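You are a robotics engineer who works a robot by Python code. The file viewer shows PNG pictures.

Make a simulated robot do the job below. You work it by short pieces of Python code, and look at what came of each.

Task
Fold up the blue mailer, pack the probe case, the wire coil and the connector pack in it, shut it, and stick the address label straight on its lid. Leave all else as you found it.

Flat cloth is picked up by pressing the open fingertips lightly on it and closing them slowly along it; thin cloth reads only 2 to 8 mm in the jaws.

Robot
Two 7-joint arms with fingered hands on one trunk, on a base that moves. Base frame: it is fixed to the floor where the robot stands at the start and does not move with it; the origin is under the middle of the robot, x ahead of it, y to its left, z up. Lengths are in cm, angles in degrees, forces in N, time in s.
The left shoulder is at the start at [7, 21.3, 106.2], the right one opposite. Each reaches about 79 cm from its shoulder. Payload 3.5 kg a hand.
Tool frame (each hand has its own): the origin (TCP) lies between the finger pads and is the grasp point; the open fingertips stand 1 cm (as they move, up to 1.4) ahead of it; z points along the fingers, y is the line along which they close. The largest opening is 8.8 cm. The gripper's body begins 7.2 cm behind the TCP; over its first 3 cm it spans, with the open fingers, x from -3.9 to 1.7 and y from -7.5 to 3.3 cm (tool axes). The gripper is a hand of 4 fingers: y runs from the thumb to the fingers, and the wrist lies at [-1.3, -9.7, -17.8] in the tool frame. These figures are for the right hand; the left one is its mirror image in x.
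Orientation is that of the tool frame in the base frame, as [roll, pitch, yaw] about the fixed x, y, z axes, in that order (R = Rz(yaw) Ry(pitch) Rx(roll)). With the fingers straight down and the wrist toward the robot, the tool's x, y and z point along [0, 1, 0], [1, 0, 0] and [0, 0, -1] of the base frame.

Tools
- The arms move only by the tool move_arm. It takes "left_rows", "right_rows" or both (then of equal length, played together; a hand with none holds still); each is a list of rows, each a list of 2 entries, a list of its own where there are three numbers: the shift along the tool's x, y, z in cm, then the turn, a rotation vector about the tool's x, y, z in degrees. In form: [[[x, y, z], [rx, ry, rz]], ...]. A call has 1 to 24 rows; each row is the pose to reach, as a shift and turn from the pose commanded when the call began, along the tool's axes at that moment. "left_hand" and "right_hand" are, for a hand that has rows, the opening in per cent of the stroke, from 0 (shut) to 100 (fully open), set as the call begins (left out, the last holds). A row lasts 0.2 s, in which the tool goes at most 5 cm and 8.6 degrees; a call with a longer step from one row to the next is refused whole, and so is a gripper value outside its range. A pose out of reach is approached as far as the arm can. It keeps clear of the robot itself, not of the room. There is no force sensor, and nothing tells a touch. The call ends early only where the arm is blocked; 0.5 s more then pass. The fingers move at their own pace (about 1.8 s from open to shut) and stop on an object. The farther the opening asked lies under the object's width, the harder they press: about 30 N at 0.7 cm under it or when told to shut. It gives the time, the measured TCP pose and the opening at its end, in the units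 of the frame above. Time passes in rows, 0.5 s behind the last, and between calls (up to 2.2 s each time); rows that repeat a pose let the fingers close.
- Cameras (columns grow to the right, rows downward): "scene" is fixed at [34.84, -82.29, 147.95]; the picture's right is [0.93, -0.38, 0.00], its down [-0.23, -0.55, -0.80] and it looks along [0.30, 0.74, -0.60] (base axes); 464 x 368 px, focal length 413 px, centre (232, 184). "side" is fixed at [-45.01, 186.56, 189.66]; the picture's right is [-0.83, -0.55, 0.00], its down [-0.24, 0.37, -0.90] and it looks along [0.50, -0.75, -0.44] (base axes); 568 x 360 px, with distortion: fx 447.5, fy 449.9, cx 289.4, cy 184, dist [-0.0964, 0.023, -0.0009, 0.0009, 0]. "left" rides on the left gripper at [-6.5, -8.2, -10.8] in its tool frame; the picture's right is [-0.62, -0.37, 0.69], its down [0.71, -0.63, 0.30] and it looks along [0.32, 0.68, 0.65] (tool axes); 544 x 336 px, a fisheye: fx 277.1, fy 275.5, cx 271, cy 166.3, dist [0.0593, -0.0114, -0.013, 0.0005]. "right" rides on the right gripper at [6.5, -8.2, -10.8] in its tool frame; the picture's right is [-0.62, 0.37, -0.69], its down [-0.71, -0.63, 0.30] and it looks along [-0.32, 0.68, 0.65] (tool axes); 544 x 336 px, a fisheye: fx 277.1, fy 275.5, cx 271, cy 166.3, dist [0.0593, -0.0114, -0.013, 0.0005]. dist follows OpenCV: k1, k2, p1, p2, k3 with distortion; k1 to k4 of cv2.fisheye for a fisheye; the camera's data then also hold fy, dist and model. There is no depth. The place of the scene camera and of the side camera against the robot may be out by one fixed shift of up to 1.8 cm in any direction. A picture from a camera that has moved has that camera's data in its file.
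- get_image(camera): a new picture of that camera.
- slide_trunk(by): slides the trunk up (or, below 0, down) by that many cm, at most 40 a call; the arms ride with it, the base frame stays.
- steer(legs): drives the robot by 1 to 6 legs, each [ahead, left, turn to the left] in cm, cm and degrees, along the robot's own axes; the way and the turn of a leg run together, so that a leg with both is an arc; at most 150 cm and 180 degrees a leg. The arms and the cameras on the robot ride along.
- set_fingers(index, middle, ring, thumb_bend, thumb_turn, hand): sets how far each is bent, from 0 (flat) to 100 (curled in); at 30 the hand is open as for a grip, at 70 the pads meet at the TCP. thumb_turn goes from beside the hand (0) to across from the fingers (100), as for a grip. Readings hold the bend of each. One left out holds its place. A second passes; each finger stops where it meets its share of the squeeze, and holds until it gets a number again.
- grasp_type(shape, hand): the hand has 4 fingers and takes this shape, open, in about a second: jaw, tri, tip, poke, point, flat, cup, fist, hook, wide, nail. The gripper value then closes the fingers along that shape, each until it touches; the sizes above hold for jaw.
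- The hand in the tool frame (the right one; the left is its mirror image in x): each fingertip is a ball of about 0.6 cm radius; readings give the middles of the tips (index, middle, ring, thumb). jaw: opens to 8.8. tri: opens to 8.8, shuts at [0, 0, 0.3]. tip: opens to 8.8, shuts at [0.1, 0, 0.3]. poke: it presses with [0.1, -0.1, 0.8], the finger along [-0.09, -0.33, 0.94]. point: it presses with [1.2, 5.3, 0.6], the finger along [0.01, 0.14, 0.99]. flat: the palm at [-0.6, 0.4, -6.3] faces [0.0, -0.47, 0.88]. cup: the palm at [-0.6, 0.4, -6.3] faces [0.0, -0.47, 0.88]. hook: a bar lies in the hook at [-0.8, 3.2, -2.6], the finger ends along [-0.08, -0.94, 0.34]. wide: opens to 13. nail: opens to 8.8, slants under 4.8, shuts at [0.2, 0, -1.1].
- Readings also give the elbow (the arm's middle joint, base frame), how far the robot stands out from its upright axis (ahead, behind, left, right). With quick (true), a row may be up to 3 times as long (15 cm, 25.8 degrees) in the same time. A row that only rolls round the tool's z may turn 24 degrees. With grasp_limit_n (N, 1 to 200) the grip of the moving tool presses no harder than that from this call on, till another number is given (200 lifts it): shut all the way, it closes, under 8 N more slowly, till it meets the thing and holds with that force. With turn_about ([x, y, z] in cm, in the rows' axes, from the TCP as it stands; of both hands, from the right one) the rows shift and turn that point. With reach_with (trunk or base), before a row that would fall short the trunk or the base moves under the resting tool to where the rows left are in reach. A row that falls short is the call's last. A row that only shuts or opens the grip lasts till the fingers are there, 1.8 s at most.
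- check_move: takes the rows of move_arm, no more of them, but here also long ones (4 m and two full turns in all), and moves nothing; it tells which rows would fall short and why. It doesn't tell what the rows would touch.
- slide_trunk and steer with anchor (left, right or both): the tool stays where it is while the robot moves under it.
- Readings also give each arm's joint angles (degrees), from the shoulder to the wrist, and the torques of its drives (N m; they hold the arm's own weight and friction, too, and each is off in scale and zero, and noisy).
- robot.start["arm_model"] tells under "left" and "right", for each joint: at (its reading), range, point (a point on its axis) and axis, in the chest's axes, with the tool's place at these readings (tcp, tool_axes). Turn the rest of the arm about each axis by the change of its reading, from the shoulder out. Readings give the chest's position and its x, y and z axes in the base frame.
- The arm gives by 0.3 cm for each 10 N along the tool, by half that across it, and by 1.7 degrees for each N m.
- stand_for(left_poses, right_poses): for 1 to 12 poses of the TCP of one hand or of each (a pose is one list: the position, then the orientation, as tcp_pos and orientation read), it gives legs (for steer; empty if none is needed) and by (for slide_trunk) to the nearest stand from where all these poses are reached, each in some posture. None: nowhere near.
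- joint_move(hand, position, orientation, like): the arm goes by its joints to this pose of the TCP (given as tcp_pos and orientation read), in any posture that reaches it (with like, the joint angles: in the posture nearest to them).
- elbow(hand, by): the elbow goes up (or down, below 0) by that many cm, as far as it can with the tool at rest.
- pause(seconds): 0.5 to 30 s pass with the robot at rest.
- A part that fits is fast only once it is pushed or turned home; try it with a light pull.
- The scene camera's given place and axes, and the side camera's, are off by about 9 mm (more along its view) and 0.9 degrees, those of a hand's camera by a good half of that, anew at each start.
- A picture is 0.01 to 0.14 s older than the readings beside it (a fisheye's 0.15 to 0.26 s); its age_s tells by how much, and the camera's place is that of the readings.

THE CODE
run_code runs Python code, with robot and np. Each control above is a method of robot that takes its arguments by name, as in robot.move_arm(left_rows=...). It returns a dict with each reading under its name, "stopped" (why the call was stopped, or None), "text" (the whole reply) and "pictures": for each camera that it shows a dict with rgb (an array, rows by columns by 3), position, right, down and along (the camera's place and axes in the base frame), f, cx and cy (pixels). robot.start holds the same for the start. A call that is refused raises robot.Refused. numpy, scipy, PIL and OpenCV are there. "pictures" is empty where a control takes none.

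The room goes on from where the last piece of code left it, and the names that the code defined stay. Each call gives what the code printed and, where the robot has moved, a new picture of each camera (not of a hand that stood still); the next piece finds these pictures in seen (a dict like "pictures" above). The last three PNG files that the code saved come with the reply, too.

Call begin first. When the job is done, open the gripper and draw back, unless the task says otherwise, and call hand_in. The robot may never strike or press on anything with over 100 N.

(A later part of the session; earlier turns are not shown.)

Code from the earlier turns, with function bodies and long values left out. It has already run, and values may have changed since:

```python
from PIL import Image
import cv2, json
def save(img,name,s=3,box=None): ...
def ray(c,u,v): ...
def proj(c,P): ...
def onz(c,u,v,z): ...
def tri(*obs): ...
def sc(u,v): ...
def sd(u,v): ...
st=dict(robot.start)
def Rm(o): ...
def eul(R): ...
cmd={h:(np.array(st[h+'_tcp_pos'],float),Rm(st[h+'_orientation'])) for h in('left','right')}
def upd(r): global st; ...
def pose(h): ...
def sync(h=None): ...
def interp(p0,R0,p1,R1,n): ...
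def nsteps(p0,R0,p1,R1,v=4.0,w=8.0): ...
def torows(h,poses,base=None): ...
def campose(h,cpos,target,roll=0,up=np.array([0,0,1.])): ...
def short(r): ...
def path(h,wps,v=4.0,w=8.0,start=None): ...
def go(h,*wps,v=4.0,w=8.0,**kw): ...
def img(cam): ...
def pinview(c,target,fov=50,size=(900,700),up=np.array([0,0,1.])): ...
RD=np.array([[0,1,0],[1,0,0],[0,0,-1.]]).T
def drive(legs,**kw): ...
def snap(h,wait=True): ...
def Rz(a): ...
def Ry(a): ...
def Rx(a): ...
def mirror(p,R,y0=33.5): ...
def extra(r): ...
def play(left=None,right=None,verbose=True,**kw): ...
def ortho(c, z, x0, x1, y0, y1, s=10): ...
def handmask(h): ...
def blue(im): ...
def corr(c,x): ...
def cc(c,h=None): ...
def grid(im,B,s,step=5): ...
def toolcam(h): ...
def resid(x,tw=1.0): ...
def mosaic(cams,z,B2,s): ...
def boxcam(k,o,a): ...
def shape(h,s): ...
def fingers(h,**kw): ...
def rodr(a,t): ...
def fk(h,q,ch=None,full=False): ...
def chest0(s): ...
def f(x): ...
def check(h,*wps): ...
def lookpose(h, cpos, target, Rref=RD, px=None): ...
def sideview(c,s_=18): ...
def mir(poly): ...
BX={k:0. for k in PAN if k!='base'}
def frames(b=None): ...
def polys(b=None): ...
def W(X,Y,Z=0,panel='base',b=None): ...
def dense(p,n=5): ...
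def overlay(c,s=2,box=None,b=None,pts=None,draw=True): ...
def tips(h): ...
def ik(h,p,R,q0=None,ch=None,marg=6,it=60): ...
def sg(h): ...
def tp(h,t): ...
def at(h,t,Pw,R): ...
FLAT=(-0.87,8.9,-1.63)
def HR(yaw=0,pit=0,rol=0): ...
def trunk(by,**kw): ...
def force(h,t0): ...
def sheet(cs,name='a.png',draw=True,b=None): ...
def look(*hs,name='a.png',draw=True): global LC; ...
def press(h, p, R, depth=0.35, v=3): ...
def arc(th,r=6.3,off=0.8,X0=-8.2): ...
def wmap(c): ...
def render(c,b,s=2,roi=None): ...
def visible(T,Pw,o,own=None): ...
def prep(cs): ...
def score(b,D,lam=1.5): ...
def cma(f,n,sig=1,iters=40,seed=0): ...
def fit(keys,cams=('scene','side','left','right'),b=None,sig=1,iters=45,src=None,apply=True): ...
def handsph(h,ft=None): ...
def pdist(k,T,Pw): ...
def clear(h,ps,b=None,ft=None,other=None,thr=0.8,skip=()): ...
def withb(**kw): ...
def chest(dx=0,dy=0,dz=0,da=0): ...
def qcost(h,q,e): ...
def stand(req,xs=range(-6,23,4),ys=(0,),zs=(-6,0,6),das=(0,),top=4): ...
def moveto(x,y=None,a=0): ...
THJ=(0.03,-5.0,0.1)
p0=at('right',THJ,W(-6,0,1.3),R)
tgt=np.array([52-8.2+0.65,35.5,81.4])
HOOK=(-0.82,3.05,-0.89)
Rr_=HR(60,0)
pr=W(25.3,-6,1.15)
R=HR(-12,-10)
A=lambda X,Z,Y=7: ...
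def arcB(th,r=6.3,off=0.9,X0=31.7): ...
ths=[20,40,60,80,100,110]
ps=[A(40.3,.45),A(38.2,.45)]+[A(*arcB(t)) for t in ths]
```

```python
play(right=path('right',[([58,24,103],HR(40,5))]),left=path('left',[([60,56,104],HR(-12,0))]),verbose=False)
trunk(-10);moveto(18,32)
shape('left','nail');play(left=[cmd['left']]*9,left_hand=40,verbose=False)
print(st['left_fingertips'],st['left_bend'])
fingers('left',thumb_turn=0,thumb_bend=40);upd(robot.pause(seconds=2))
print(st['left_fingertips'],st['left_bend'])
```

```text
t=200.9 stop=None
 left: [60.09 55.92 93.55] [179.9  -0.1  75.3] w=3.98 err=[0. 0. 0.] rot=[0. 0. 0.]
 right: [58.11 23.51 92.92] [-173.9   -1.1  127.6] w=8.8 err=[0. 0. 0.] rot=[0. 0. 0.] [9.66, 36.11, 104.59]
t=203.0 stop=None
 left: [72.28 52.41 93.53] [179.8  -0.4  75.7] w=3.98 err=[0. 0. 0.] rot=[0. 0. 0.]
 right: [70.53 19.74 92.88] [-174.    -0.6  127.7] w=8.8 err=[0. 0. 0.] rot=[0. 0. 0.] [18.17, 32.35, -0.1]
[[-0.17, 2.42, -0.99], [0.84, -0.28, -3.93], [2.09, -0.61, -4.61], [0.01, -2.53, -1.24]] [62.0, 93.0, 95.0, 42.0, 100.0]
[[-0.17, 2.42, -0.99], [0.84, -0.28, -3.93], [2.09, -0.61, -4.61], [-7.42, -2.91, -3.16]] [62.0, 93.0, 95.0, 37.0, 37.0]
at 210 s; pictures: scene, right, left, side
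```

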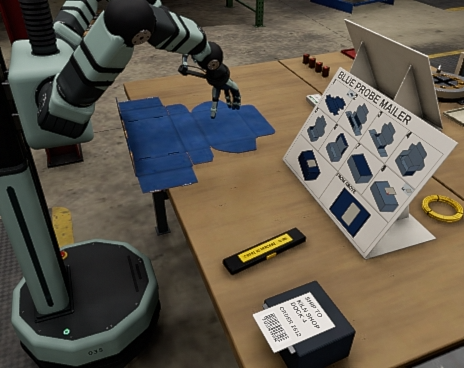

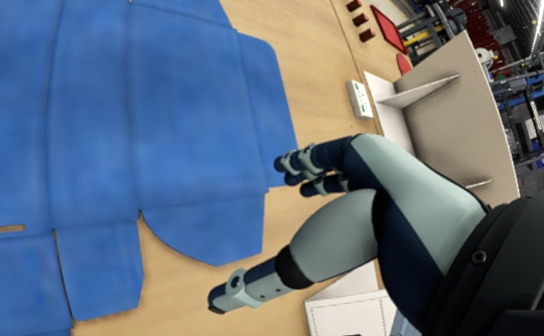

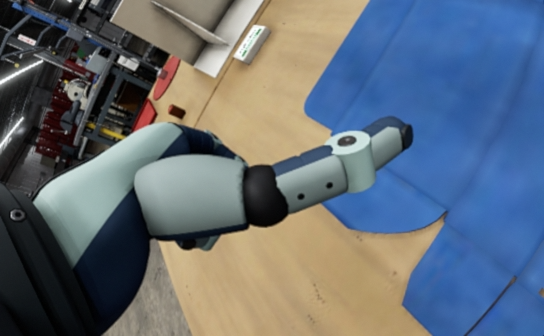

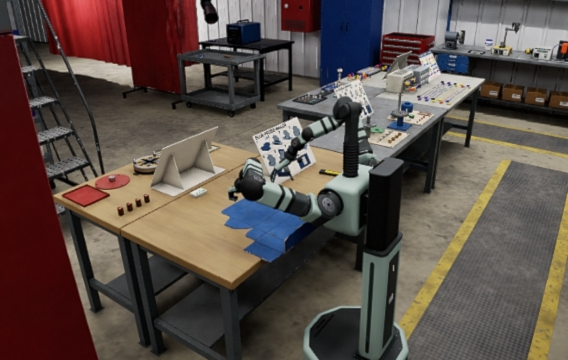

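```python
for i in range(3):
    fingers('left',thumb_turn=0,thumb_bend=75);print(st['left_fingertips'][3],st['left_bend'])
NAIL=(0.17,2.42,-0.99)
Rr_=HR(60,0);pr=W(24.5,-6,1.15)
R=HR(-8,0);A=lambda X,Z,Y=7:at('left',NAIL,W(X,Y,Z),R)
print(clear('left',[A(40.5,.45),A(38.2,.45)],other=(pr,Rr_),thr=1.5))
play(right=path('right',[(pr+[0,0,4],Rr_)]),left=path('left',[A(40.8,4)]),verbose=False)
look();fit('x y a',('scene','side','left','right'),iters=15,sig=.5)
press('right',pr,Rr_,0.7)
sync('left');go('left',A(40.8,1.4),verbose=False);t0=np.array(st['left_joint torques'])
for z in(1.0,0.8,0.6,0.45,0.3,0.15):
    go('left',A(40.8,z),verbose=False);F=force('left',t0)
    print(z,tips('left')[0],pose('left')[0]-cmd['left'][0],F,st['left_fingertips'][0])
    if F[2]>3.5: break
look('right','left',draw=False)
```

```text
[-7.06, 1.85, -4.84] [62.0, 93.0, 95.0, 79.0, 7.0]
[-7.06, 1.85, -4.84] [62.0, 93.0, 95.0, 80.0, 7.0]
[-7.06, 1.85, -4.84] [62.0, 93.0, 95.0, 80.0, 7.0]
tuck/tip0:-0.2@1 table/tip0:-0.1@1 table/f0:0.6@0 tuck/f0:0.6@1 table/f1:1.1@0 tuck/f1:1.1@1 other/cam:1.1@1 tuck/f2:1.4@1 table/f2:1.5@1
{'x': 52.1, 'y': 35.5, 'a': -2.5} 36782
press right [ 0.2  -0.14  0.7 ] tips z [81.05 81.01 81.3  81.11] F [-2.93 -0.18  9.31]
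1.0 [93.29 40.53 81.46] [ 0.1  -0.19  0.38] [ 0.42 -1.32 -1.15] [-0.17, 2.42, -0.99]
0.8 [93.56 40.72 81.32] [0.37 0.   0.44] [-1.47  0.1   0.77] [-0.17, 2.42, -0.99]
0.6 [93.4  40.44 81.1 ] [ 0.21 -0.28  0.42] [-2.86  0.21  2.14] [-0.17, 2.42, -0.99]
0.45 [93.55 40.36 80.97] [ 0.36 -0.36  0.44] [-0.36 -1.   -0.02] [-0.17, 2.42, -0.99]
0.3 [93.5  40.42 80.84] [ 0.31 -0.3   0.46] [-0.79 -0.71  0.3 ] [-0.17, 2.42, -0.99]
0.15 [93.55 40.41 80.77] [ 0.36 -0.31  0.54] [-2.93  0.17  1.41] [-0.17, 2.42, -0.99]
at 225 s; pictures: scene, right, left, side, a.png
```

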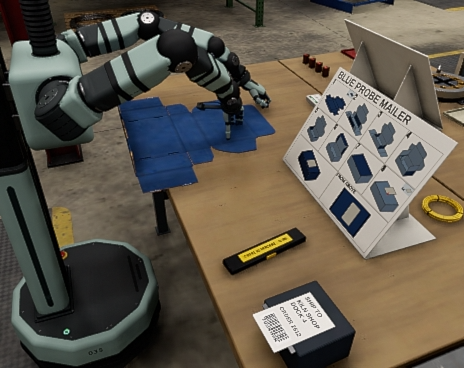

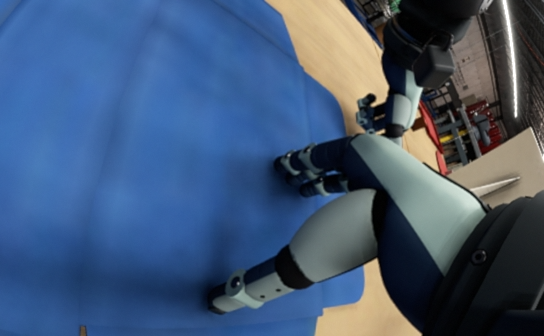

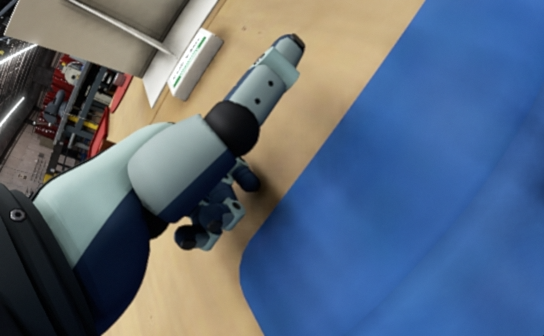

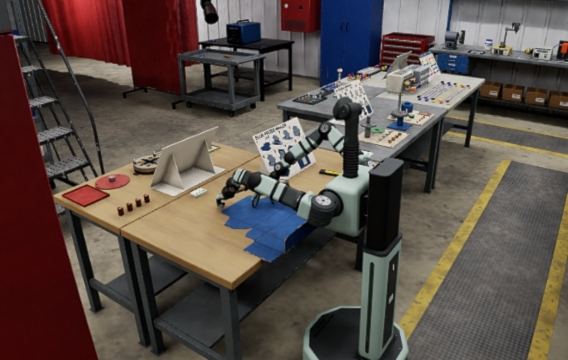

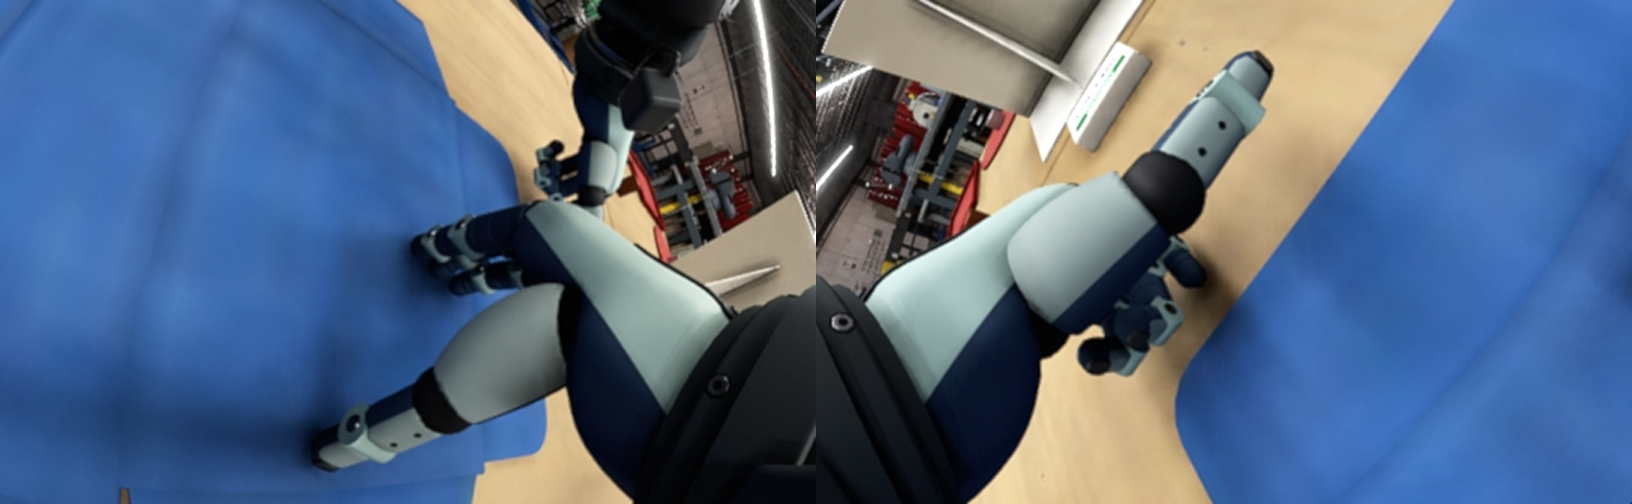

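```python
for z in(0.0,-0.15):
    go('left',A(40.6,z),verbose=False);F=force('left',t0)
    print(z,tips('left')[0],pose('left')[0]-cmd['left'][0],F,st['left_fingertips'][0])
    if F[2]>4: break
for X in(39.8,39.2,38.7,38.2):
    go('left',A(X,z),v=.3,verbose=False);F=force('left',t0)
    print(X,tips('left')[0],pose('left')[0]-cmd['left'][0],F,st['left_fingertips'][0])
look();save(LC['left']['rgb'],'a.png',4,(160,110,380,280))
```

```text
0.0 [93.2  40.54 80.68] [ 0.29 -0.27  0.46] [-3.52 -0.99  4.27] [-0.11, 2.33, -1.13]
39.8 [92.6  40.55 80.84] [ 0.42 -0.31  0.62] [-1.   -0.04  1.46] [-0.07, 2.39, -1.13]
39.2 [92.2  40.54 80.72] [ 0.63 -0.34  0.5 ] [ 0.22 -0.85  0.4 ] [-0.07, 2.39, -1.13]
38.7 [91.54 40.53 80.67] [ 0.46 -0.37  0.45] [ 0.96 -0.23  0.41] [-0.07, 2.39, -1.13]
38.2 [91.37 40.59 80.73] [ 0.59 -0.33  0.62] [-0.94  2.58  7.16] [-0.03, 2.6, -1.0]
at 230 s; pictures: scene, left, side, a.png
```

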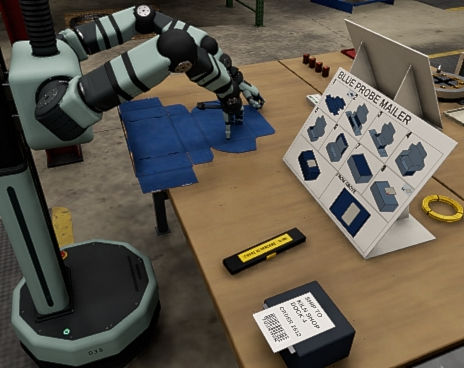

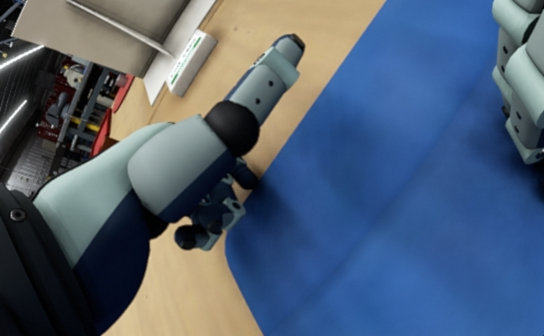

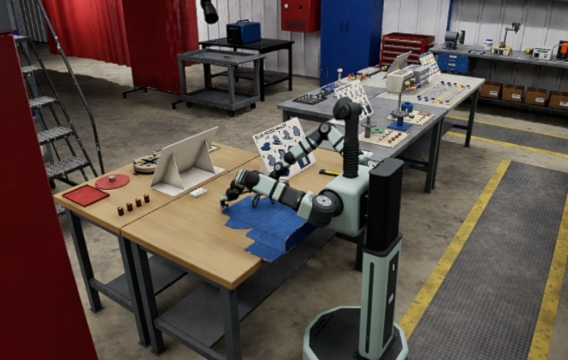

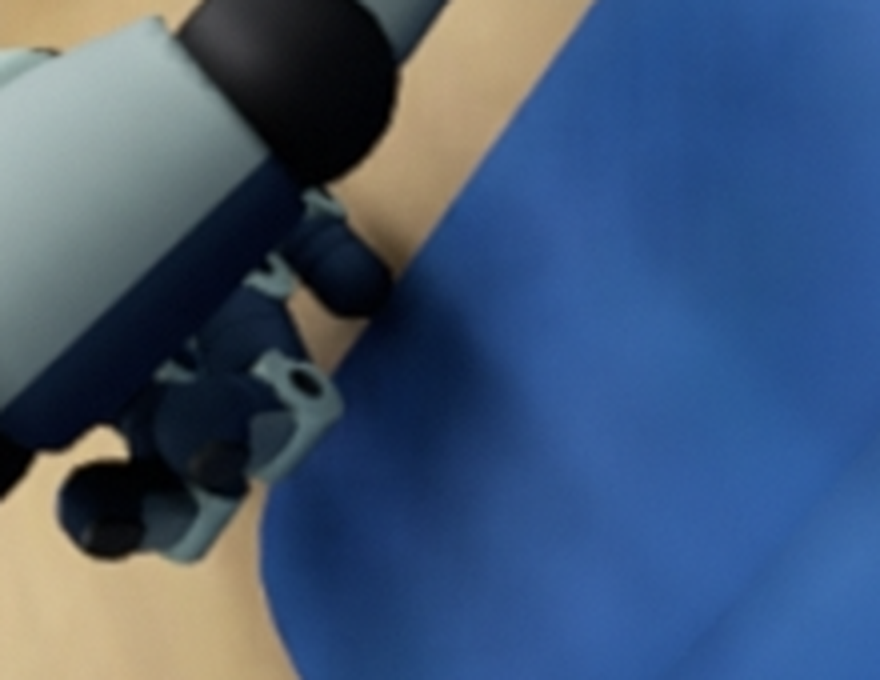

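```python
def crop(c,box,s=3): return cv2.resize(c['rgb'][box[1]:box[3],box[0]:box[2]],None,fx=s,fy=s,interpolation=cv2.INTER_CUBIC)
out=[]
for X,z in((37.9,0),(37.6,0),(37.5,0.5),(37.4,1.2)):
    go('left',A(X,z),v=.3,verbose=False);F=force('left',t0)
    print(X,tips('left')[0],pose('left')[0]-cmd['left'][0],F,st['left_fingertips'][0],pose('right')[0])
    out.append(crop(snap('left'),(200,130,320,260)))
Image.fromarray(np.hstack(out)).save('a.png')
```

```text
37.9 [91.01 40.68 80.74] [ 0.43 -0.22  0.65] [0.03 1.06 7.24] [-0.06, 2.7, -0.98] [76.41 28.31 81.22]
37.6 [91.06 40.62 80.7 ] [ 0.55 -0.28  0.6 ] [6.34 0.51 5.3 ] [-0.03, 2.93, -0.99] [76.49 28.26 81.31]
37.5 [91.   40.66 81.03] [ 0.4  -0.21  0.39] [ 5.97  1.46 -0.06] [-0.01, 3.12, -1.04] [76.48 28.43 81.17]
37.4 [90.49 40.7  81.45] [ 0.19 -0.17  0.21] [ 5.83  2.26 -0.04] [-0.04, 2.92, -0.96] [76.51 28.39 81.16]
at 235 s; pictures: scene, left, side, a.png
```

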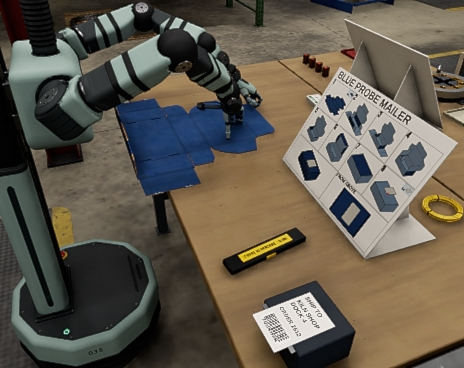

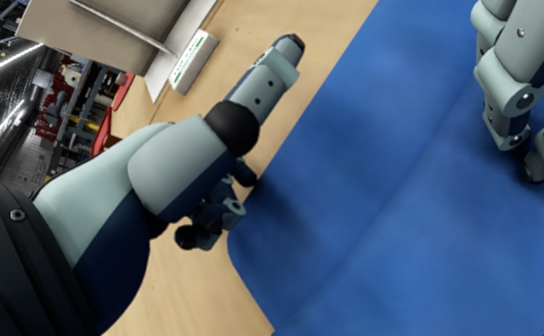

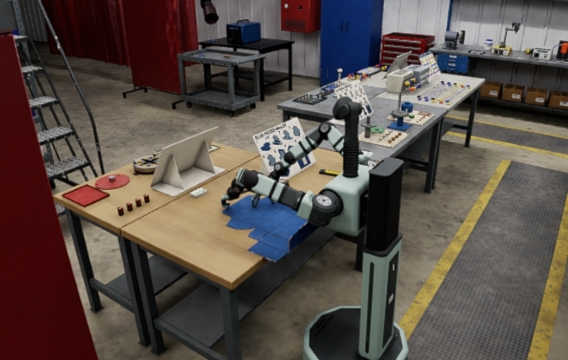

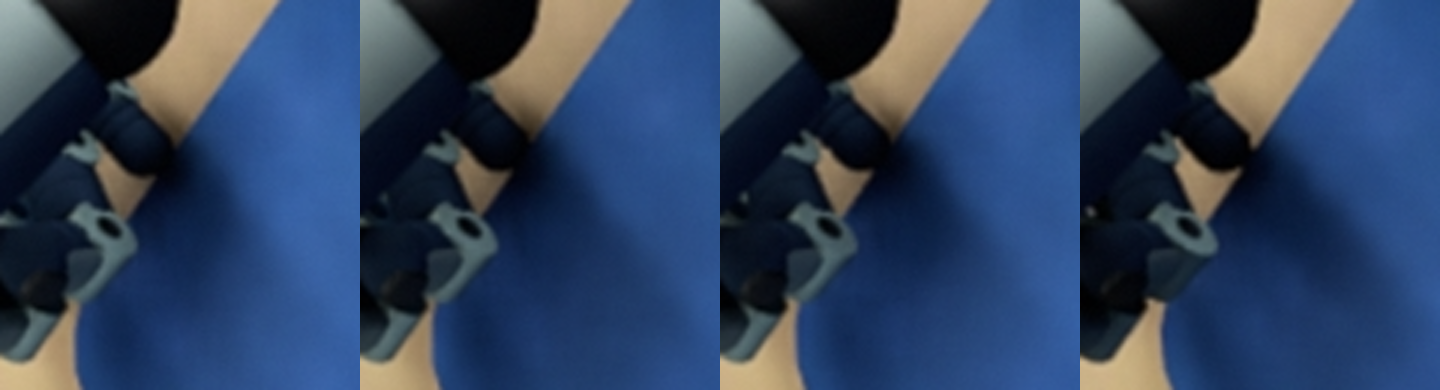

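```python
look();BX['tuck']=4;fit('x y a tuck',iters=25,sig=1)
def toB(p): R_,t=frames()['base'];return (np.array(p)-t)@R_
print(toB(tips('left')[0]))
sheet([LC['scene'],LC['left']])
```

```text
{'x': 51.6, 'y': 34.3, 'a': -0.5, 'tuck': 4.8} 39010
[38.87  6.73  1.38]
at 236 s; pictures: scene, side, a.png
```

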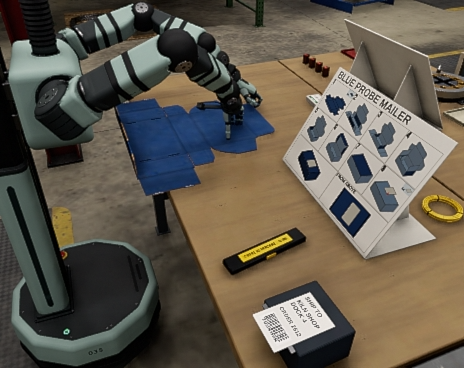

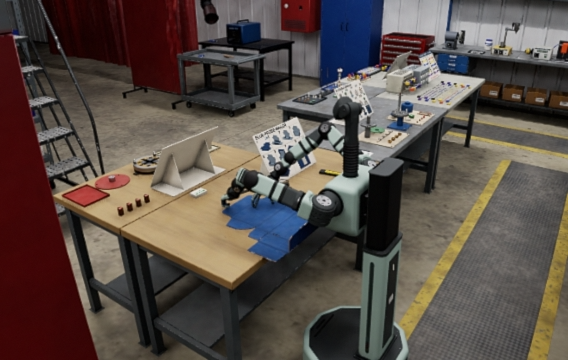

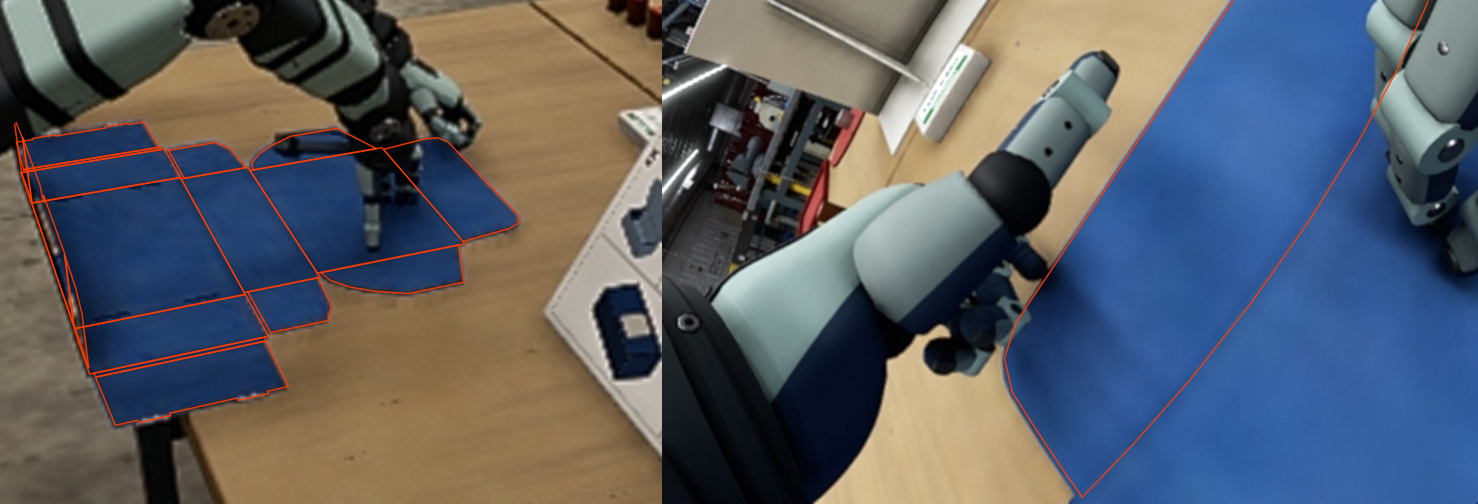

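```python
def rel_arc(h,pt,hp,ax,angs,rot=0.0,dr=0.0):
    # turn the point pt (world, rides with tool) about the axis ax through hp; the tool turns by rot*angle
    p0,R0=cmd[h];t=R0.T@(pt-p0);out=[];ax=np.array(ax)/np.linalg.norm(ax)
    for a in angs:
        v=pt-hp;v_=v-ax*(v@ax);v=v+v_/np.linalg.norm(v_)*dr*a/angs[-1]
        q=hp+rodr(ax,np.radians(a))@v;Rn=rodr(ax,np.radians(a*rot))@R0;out.append((q-Rn@t,Rn))
    return out
hp=W(31.7,0,0.2);ax=W(0,-1,0)-W(0,0,0)
edge=W(38.9,6.7,0.1,'tuck')
out=[]
for k in range(3):
    play(left=rel_arc('left',edge,hp,ax,[2.5,5,7.5,10],dr=-0.03),verbose=False);edge=hp+rodr(ax,np.radians(10))@(edge-hp)
    print(toB(tips('left')[0]),force('left',t0),st['left_fingertips'][0],pose('right')[0])
    out.append(crop(snap('left'),(170,110,330,270)))
Image.fromarray(np.hstack(out)).save('a.png')
```

```text
[38.46  6.65  2.95] [-1.89  0.95  1.86] [-0.09, 2.44, -1.03] [76.37 28.2  81.1 ]
[37.88  6.64  4.  ] [-1.04  1.32  2.35] [-0.09, 2.44, -1.03] [76.45 28.18 81.11]
[37.31  6.61  5.12] [-0.29  0.47  1.39] [-0.09, 2.44, -1.03] [76.48 28.17 81.12]
at 241 s; pictures: scene, left, side, a.png
```

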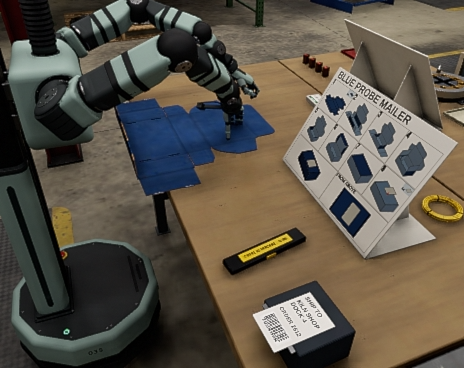

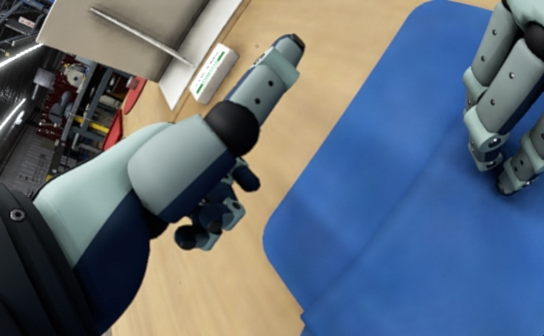

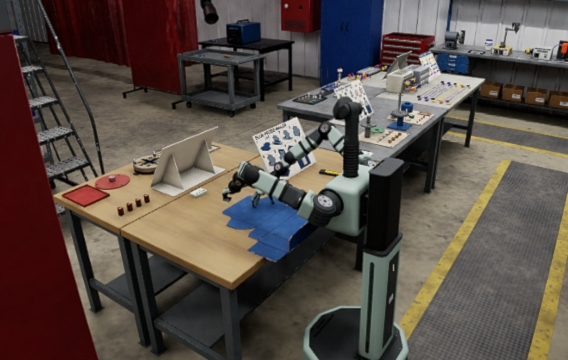

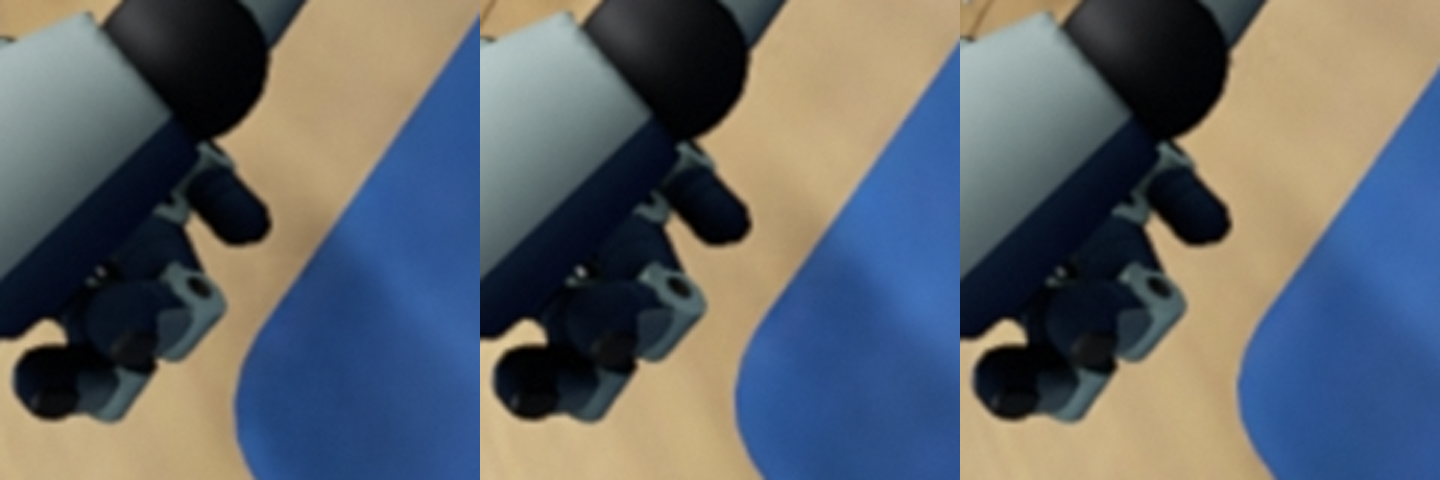

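```python
BX['tuck']=0
go('right',(cmd['right'][0]+[0,0,3],None),(cmd['right'][0]+[-4,0,10],None),verbose=False)
R=HR(-5,0);shape('left','hook');fingers('right',index=100,middle=100,ring=100);upd(robot.pause(seconds=1.5))
A=lambda X,Z,Y=5:at('left',HOOK,W(X,Y,Z),R)
go('left',A(41.3,5),A(41.3,1.0),verbose=False)
print(st['right_fingertips'],st['left_fingertips'])
THJ=tuple(st['right_fingertips'][3]);Rr_=HR(5,3)
Bq=lambda X,Z:at('right',THJ,W(X,0,Z),Rr_)
print(clear('right',[Bq(-6.3,10),Bq(-6.3,1.5),Bq(-6.3,-0.3)],[BX,BX,withb(ty=-14,z=BX['z']+0.4)],skip=['base']),check('right',Bq(-6.3,10),Bq(-6.3,-.3)))
go('right',Bq(-6.2,10),Bq(-6.2,2.5),verbose=False);sync('right');sync('left')
look();fit('x y a F tuck',iters=20,sig=.6);sheet([LC['scene'],LC['left']])
```

```text
[[0.43, -0.42, -4.94], [-0.83, -0.62, -4.79], [-2.02, -0.8, -5.2], [-0.02, -5.06, 0.06]] [[-0.73, 2.85, -1.45], [0.97, 3.04, -0.76], [2.46, 2.61, -1.27], [-4.2, 4.04, -3.5]]
clear right hand would fall short: row 1, 2 (row 1: the arm would meet the robot's body; short by 2.6 cm and 6.0 degrees; the last pose is in reach with the trunk moved by 5.0 cm; with reach_with the robot looks for a place from which the rows are in reach)
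EXTRA {'right hand out of reach, approached as far as the arm can': "row 7 (row 7: the arm would meet the robot's body; short by 2.6 cm and 6.0 degrees)"}
STOPPED None
t=252.2 stop=None
 left: [90.39 38.12 80.87] [-179.6    0.    85.1] w=4.0 err=[ 0.61 -0.32  0.68] rot=[0.04 0.4  0.57]
 right: [52.71 33.83 89.98] [-177.1    0.1  100.8] w=5.28 err=[ 2.32 -0.94  7.6 ] rot=[-0.09 -0.11  6.27]
Traceback (most recent call last):
  File "code44", line 11, in <module>
    go('right',Bq(-6.2,10),Bq(-6.2,2.5),verbose=False);sync('right');sync('left')
    ~~^^^^^^^^^^^^^^^^^^^^^^^^^^^^^^^^^^^^^^^^^^^^^^^^
  File "code4", line 37, in go
    return play(**{h:path(h,wps,v,w)},**kw)
  File "code9", line 19, in play
    raise RuntimeError('move ended early')
RuntimeError: move ended early
at 252 s; pictures: scene, right, left, side
```

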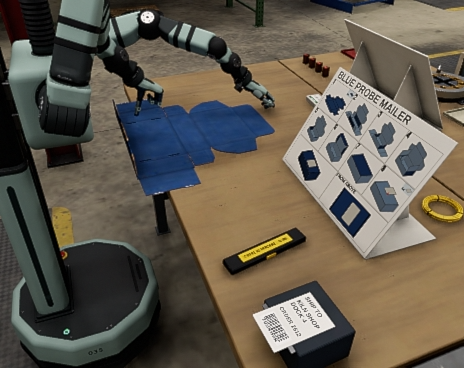

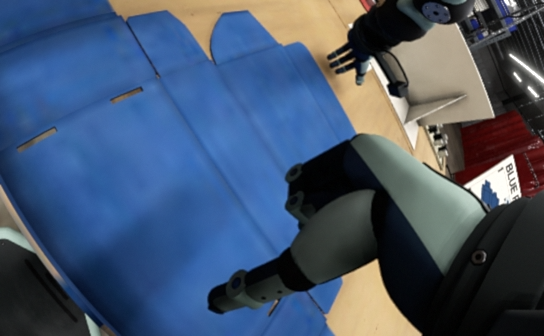

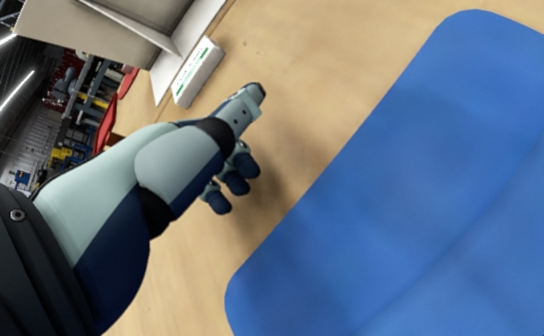

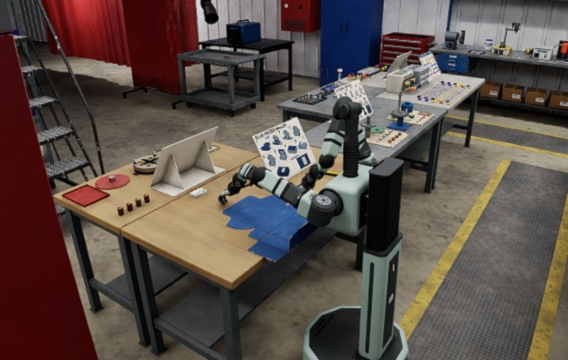

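```python
def ok(left=None,right=None):
    seqs={h:s for h,s in(('left',left),('right',right)) if s}
    n=max(len(s) for s in seqs.values());idx=np.unique(np.linspace(0,n-1,min(n,24)).round().astype(int))
    a={h+'_rows':torows(h,[s[min(i,len(s)-1)] for i in idx]) for h,s in seqs.items()}
    t=robot.check_move(**a)['text']
    if 'short' in t: raise RuntimeError('CHECK: '+' | '.join(l for l in t.split('\n') if 'short' in l)[:600])
def sgo(h,*wps,v=4.0,w=8.0,verbose=False,**kw):
    ps=path(h,wps,v,w);ok(**{h:ps});return play(**{h:ps},verbose=verbose,**kw)
Rr_=HR(45,15)
Bq=lambda X,Z:at('right',THJ,W(X,-3,Z),Rr_)
print(clear('right',[Bq(-5.8,10),Bq(-6,1.5),Bq(-6.2,-0.3)],[BX,BX,withb(ty=-14,z=BX['z']+0.4)],thr=1.5))
sgo('right',Bq(-5.8,10),Bq(-6.0,3));sync('right');sync('left')
look();fit('x y a F tuck',iters=20,sig=.6);sheet([LC['scene'],LC['left']])
```

```text
base/f1:-0.8@2 base/f2:-0.7@2 base/f0:-0.5@2 table/f1:-0.5@2 table/f0:-0.3@2 table/f2:-0.0@2 base/tip3:0.2@2 base/th:1.1@2 F/tip3:1.3@2
{'x': 51.5, 'y': 34.0, 'a': 0.1, 'F': 89.2, 'tuck': 2.4} 29771
at 255 s; pictures: scene, right, side, a.png
```

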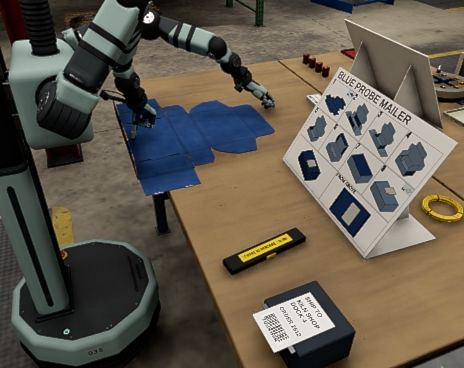

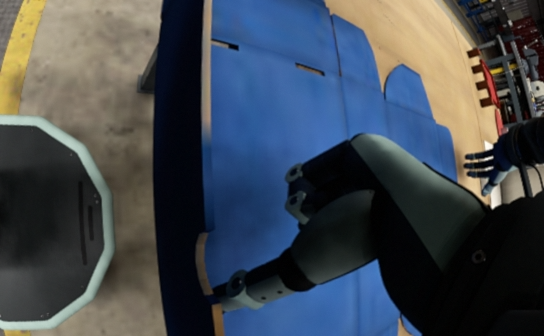

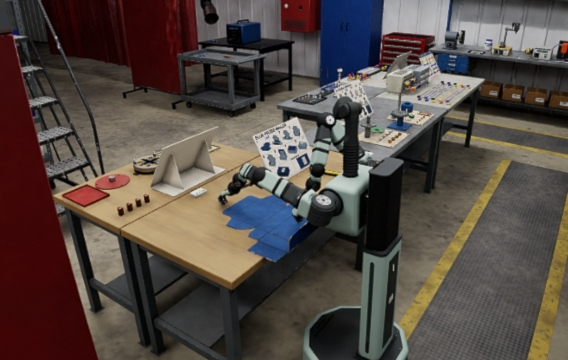

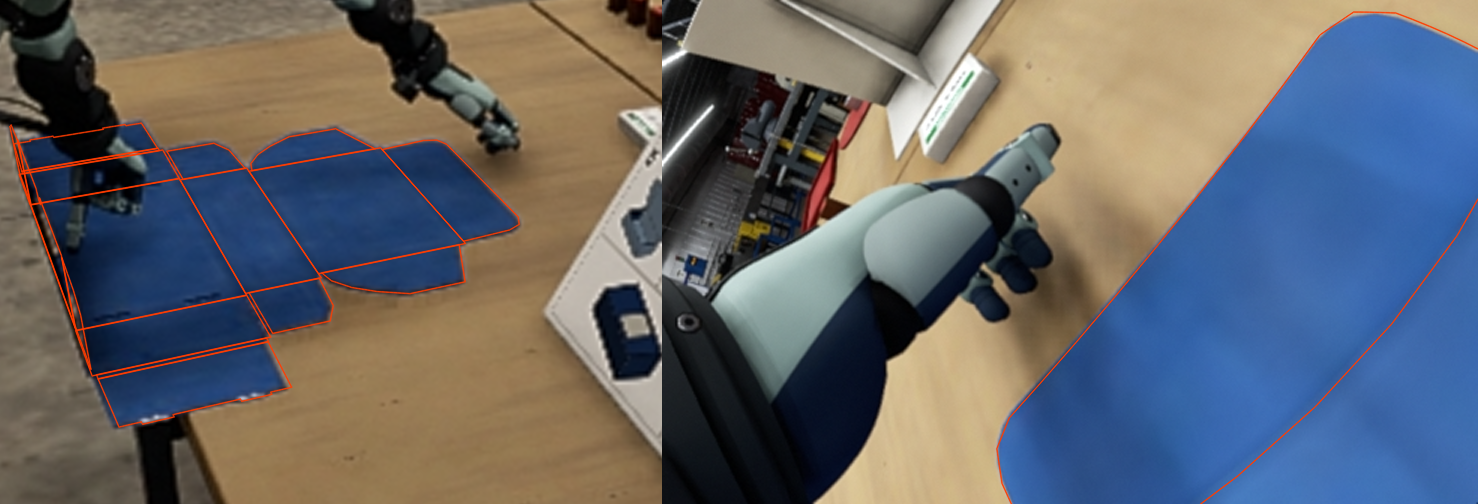

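```python
Rr_=HR(65,3)
Bq=lambda X,Z:at('right',THJ,W(X,-3,Z),Rr_)
print(clear('right',[Bq(-6,3),Bq(-6,1.5),Bq(-6.2,-0.3)],[BX,BX,withb(ty=-14,z=BX['z']+0.4)],thr=1.5))
sgo('right',Bq(-6.0,2.2));sync('right')
go('right',Bq(-6.1,0.9),Bq(-6.2,0.0),v=.4)
print(toB(tips('right')[3]),st['right_fingertips'][3])
look('scene','left',draw=False)
```

```text
base/tip3:0.2@2 F/th:1.2@1 base/f1:1.2@2 table/f1:1.2@2 base/f2:1.3@2 base/th:1.3@2 F/tip3:1.4@2
t=257.7 stop=None
 left: [90.4  38.09 80.82] [-179.6    0.    85.1] w=4.0 err=[ 0.06  0.   -0.01] rot=[0. 0. 0.]
 right: [47.61 35.76 80.15] [-177.    0.  155.] w=5.32 err=[0.19 0.14 0.27] rot=[ 0.   -0.   -0.07]
[-6.07 -2.95  0.21] [-0.01, -5.16, 0.13]
at 258 s; pictures: scene, right, side, a.png
```

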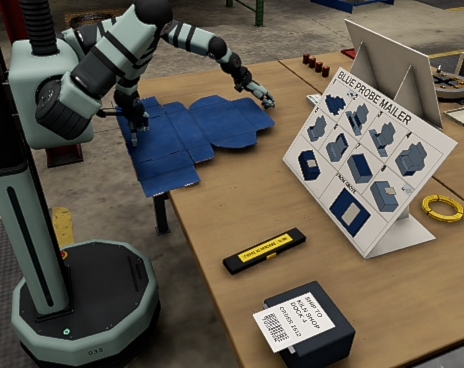

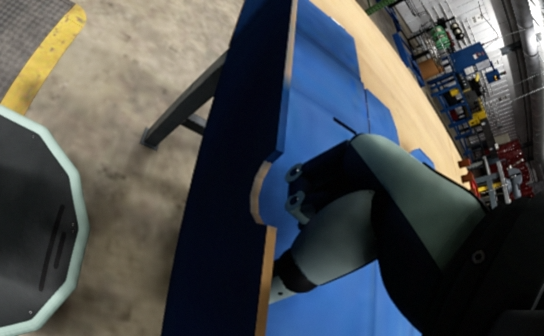

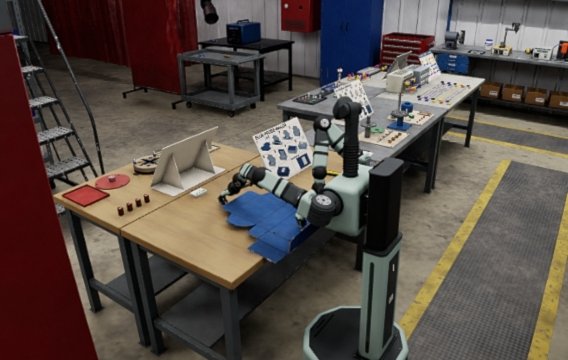

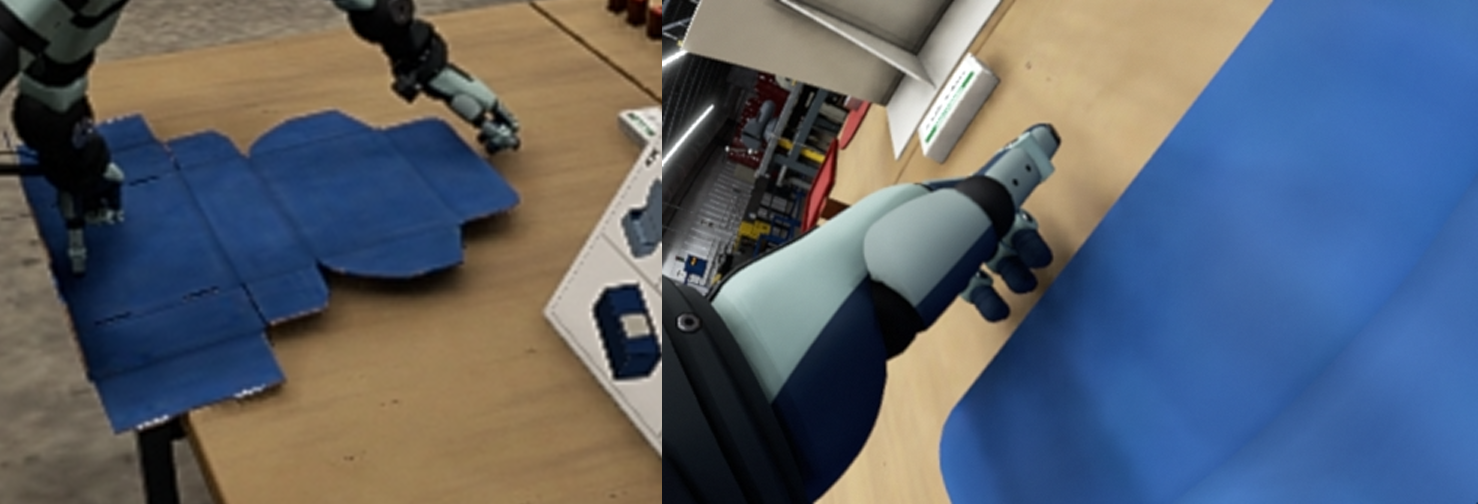

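```python
b=fit('ty z B lid',b=withb(ty=-8,z=BX['z']+.2,B=-4,lid=-2,tuck=0),iters=20,sig=.5,apply=False)
print('edge',toB(W(38.9,5,0,'tuck',b)),'tips',toB(tips('left')[:3]))
BX['tuck']=0
go('left',A(41,0.75),A(37.4,0.75),v=.7)
print(toB(tips('left')[:3]),st['left_fingertips'])
c1=snap('left')
go('right',Bq(-6.1,2.5),v=.4,verbose=False)
look();Image.fromarray(np.hstack([c1['rgb'],LC['left']['rgb']])).save('a.png')
```

```text
{'ty': -7.4, 'z': 80.2, 'B': -4.9, 'lid': 1.8} 28866
edge [38.76  5.    3.22] tips [[41.67  3.03  2.18]
 [42.01  4.7   1.49]
 [41.71  6.22  2.  ]]
t=260.3 stop=None
 left: [85.74 38.75 79.77] [179.6   0.2  84.2] w=4.0 err=[-0.05  0.2  -0.17] rot=[-0.24 -0.38 -0.33]
 right: [47.5  35.74 80.13] [-177.    -0.1  155. ] w=5.34 err=[0.08 0.12 0.25] rot=[ 0.04  0.09 -0.07]
[[37.07  3.66  1.17]
 [37.41  5.15  0.59]
 [37.08  6.86  0.97]] [[-0.73, 2.93, -1.46], [0.79, 3.11, -0.88], [2.46, 2.61, -1.27], [-4.1, 4.08, -3.5]]
at 263 s; pictures: scene, right, left, side, a.png
```

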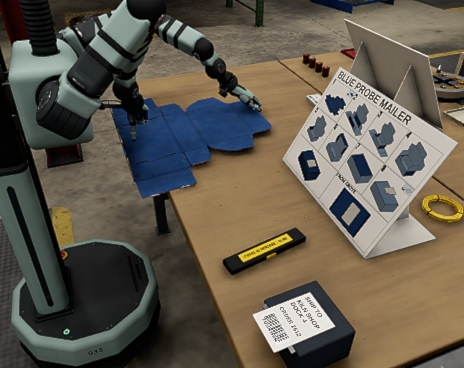

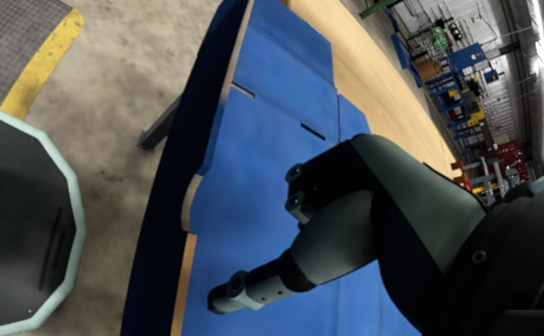

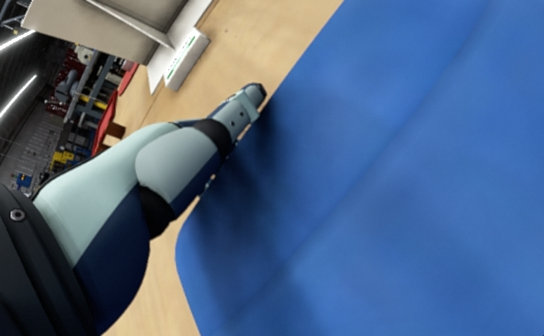

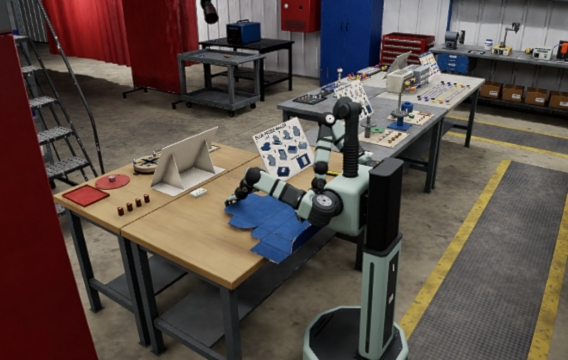

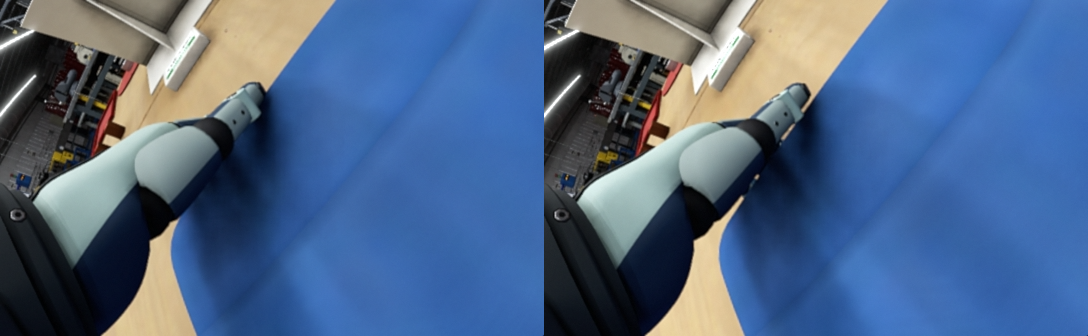

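```python
sgo('right',Bq(-4.5,9));shape('right','jaw')
Rr_=HR(60,0)
sgo('right',(W(12,-6,10),Rr_),(W(24,-6.5,5),Rr_),right_hand=100)
look();fit('x y a B lid tuck',iters=25,sig=.8);print(toB(tips('left')[:3]))
press('right',W(24.5,-6.5,1.15),Rr_,0.8)
BX.update(B=0,lid=0,tuck=12)
look();fit('x y a tuck',iters=20,sig=.6);print(toB(tips('left')[:3]));sheet([LC['scene'],LC['left']])
```

```text
{'x': 50.3, 'y': 34.3, 'a': -0.5, 'B': 5.8, 'lid': -2.3, 'tuck': -2.3} 38402
[[38.08  3.95  1.12]
 [38.45  5.43  0.58]
 [38.14  6.99  0.96]]
press right [0.18 0.11 0.73] tips z [81.07 80.93 81.29 80.96] F [-3.2  -4.04 12.18]
{'x': 50.3, 'y': 34.1, 'a': -0.3, 'tuck': 14.7} 38936
[[37.86  3.78  1.03]
 [38.38  5.25  0.54]
 [38.03  6.86  0.88]]
at 271 s; pictures: scene, right, side, a.png
```

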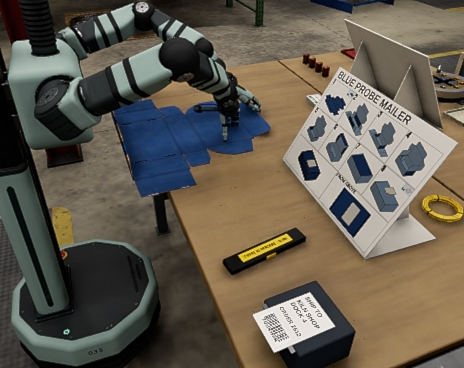

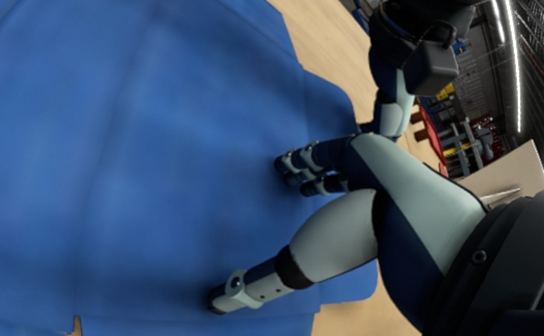

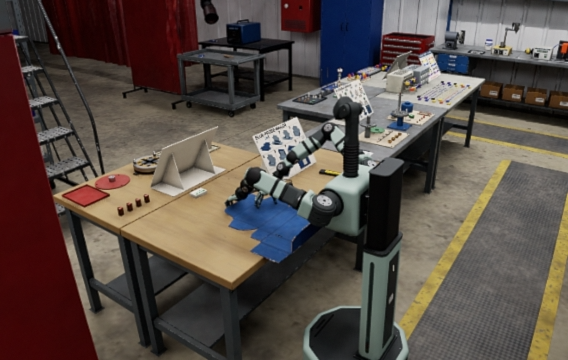

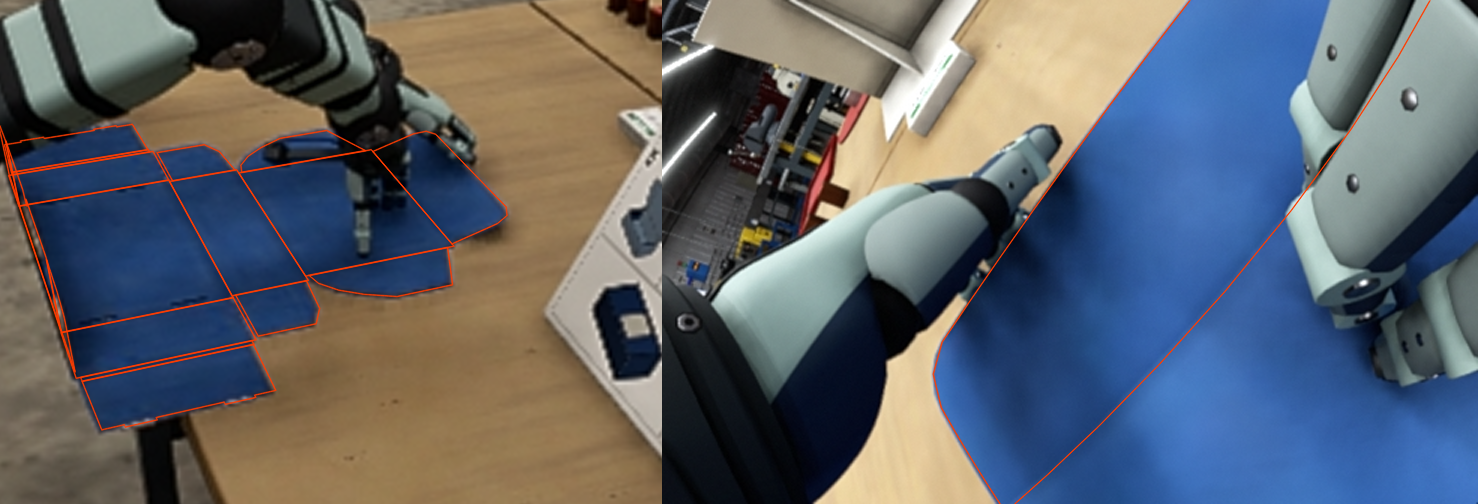

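```python
HI=(0.73,2.9,-1.45)
def arcB(th,r=6.3,off=0.9,X0=31.7):
    t=np.radians(th);return (X0+r*np.cos(t)+off*np.sin(t),0.2+r*np.sin(t)-off*np.cos(t))
sync('left')
ths=[22,30,40,50,60,70,80,90,100,108]
ps=[at('left',HI,W(arcB(t,6.0)[0],4+min(1.5,(t-15)/30),arcB(t,6.0)[1]),HR(-6-min(8,(t-15)/6),0)) for t in ths]
print(clear('left',ps,[withb(tuck=t) for t in ths],thr=.5));print(clear('right',[cmd['right']]*10,[withb(tuck=t) for t in ths],skip=['lid'],other=ps))
pp=path('left',ps,v=.7);ok(left=pp);play(left=pp)
BX['tuck']=104
look();fit('x y a tuck',iters=20,sig=.6);print(toB(tips('left')[:3]));sheet([LC['scene'],LC['right']])
```

```text
tuck/f0:-0.6@0 tuck/f2:-0.5@0 tuck/f1:-0.2@0 tuck/tip0:-0.1@4 tuck/tip2:0.1@0 tuck/tip3:0.1@2
table/tip1:-0.5@9 table/tip0:-0.4@9 table/tip3:-0.4@0 table/tip2:-0.2@9 tuck/f2:0.0@9 tuck/palm:0.3@9 dR/tip3:0.5@9 table/f1:0.5@0 other/palm:0.6@0 table/f0:0.7@9
t=275.7 stop=None
 left: [78.39 40.93 85.03] [179.4   0.1  75.8] w=3.97 err=[ 0.03 -0.    0.21] rot=[-0.24 -0.56  0.06]
 right: [74.96 27.71 81.18] [179.    0.4 150. ] w=8.15 err=[0.21 0.16 0.75] rot=[ 0.67 -0.85 -0.07]
{'x': 49.0, 'y': 32.2, 'a': 4.8, 'tuck': 90.4} 36148
[[32.4   4.81  6.34]
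 [33.29  6.14  5.88]
 [33.44  7.73  6.25]]
at 276 s; pictures: scene, left, side, a.png
```

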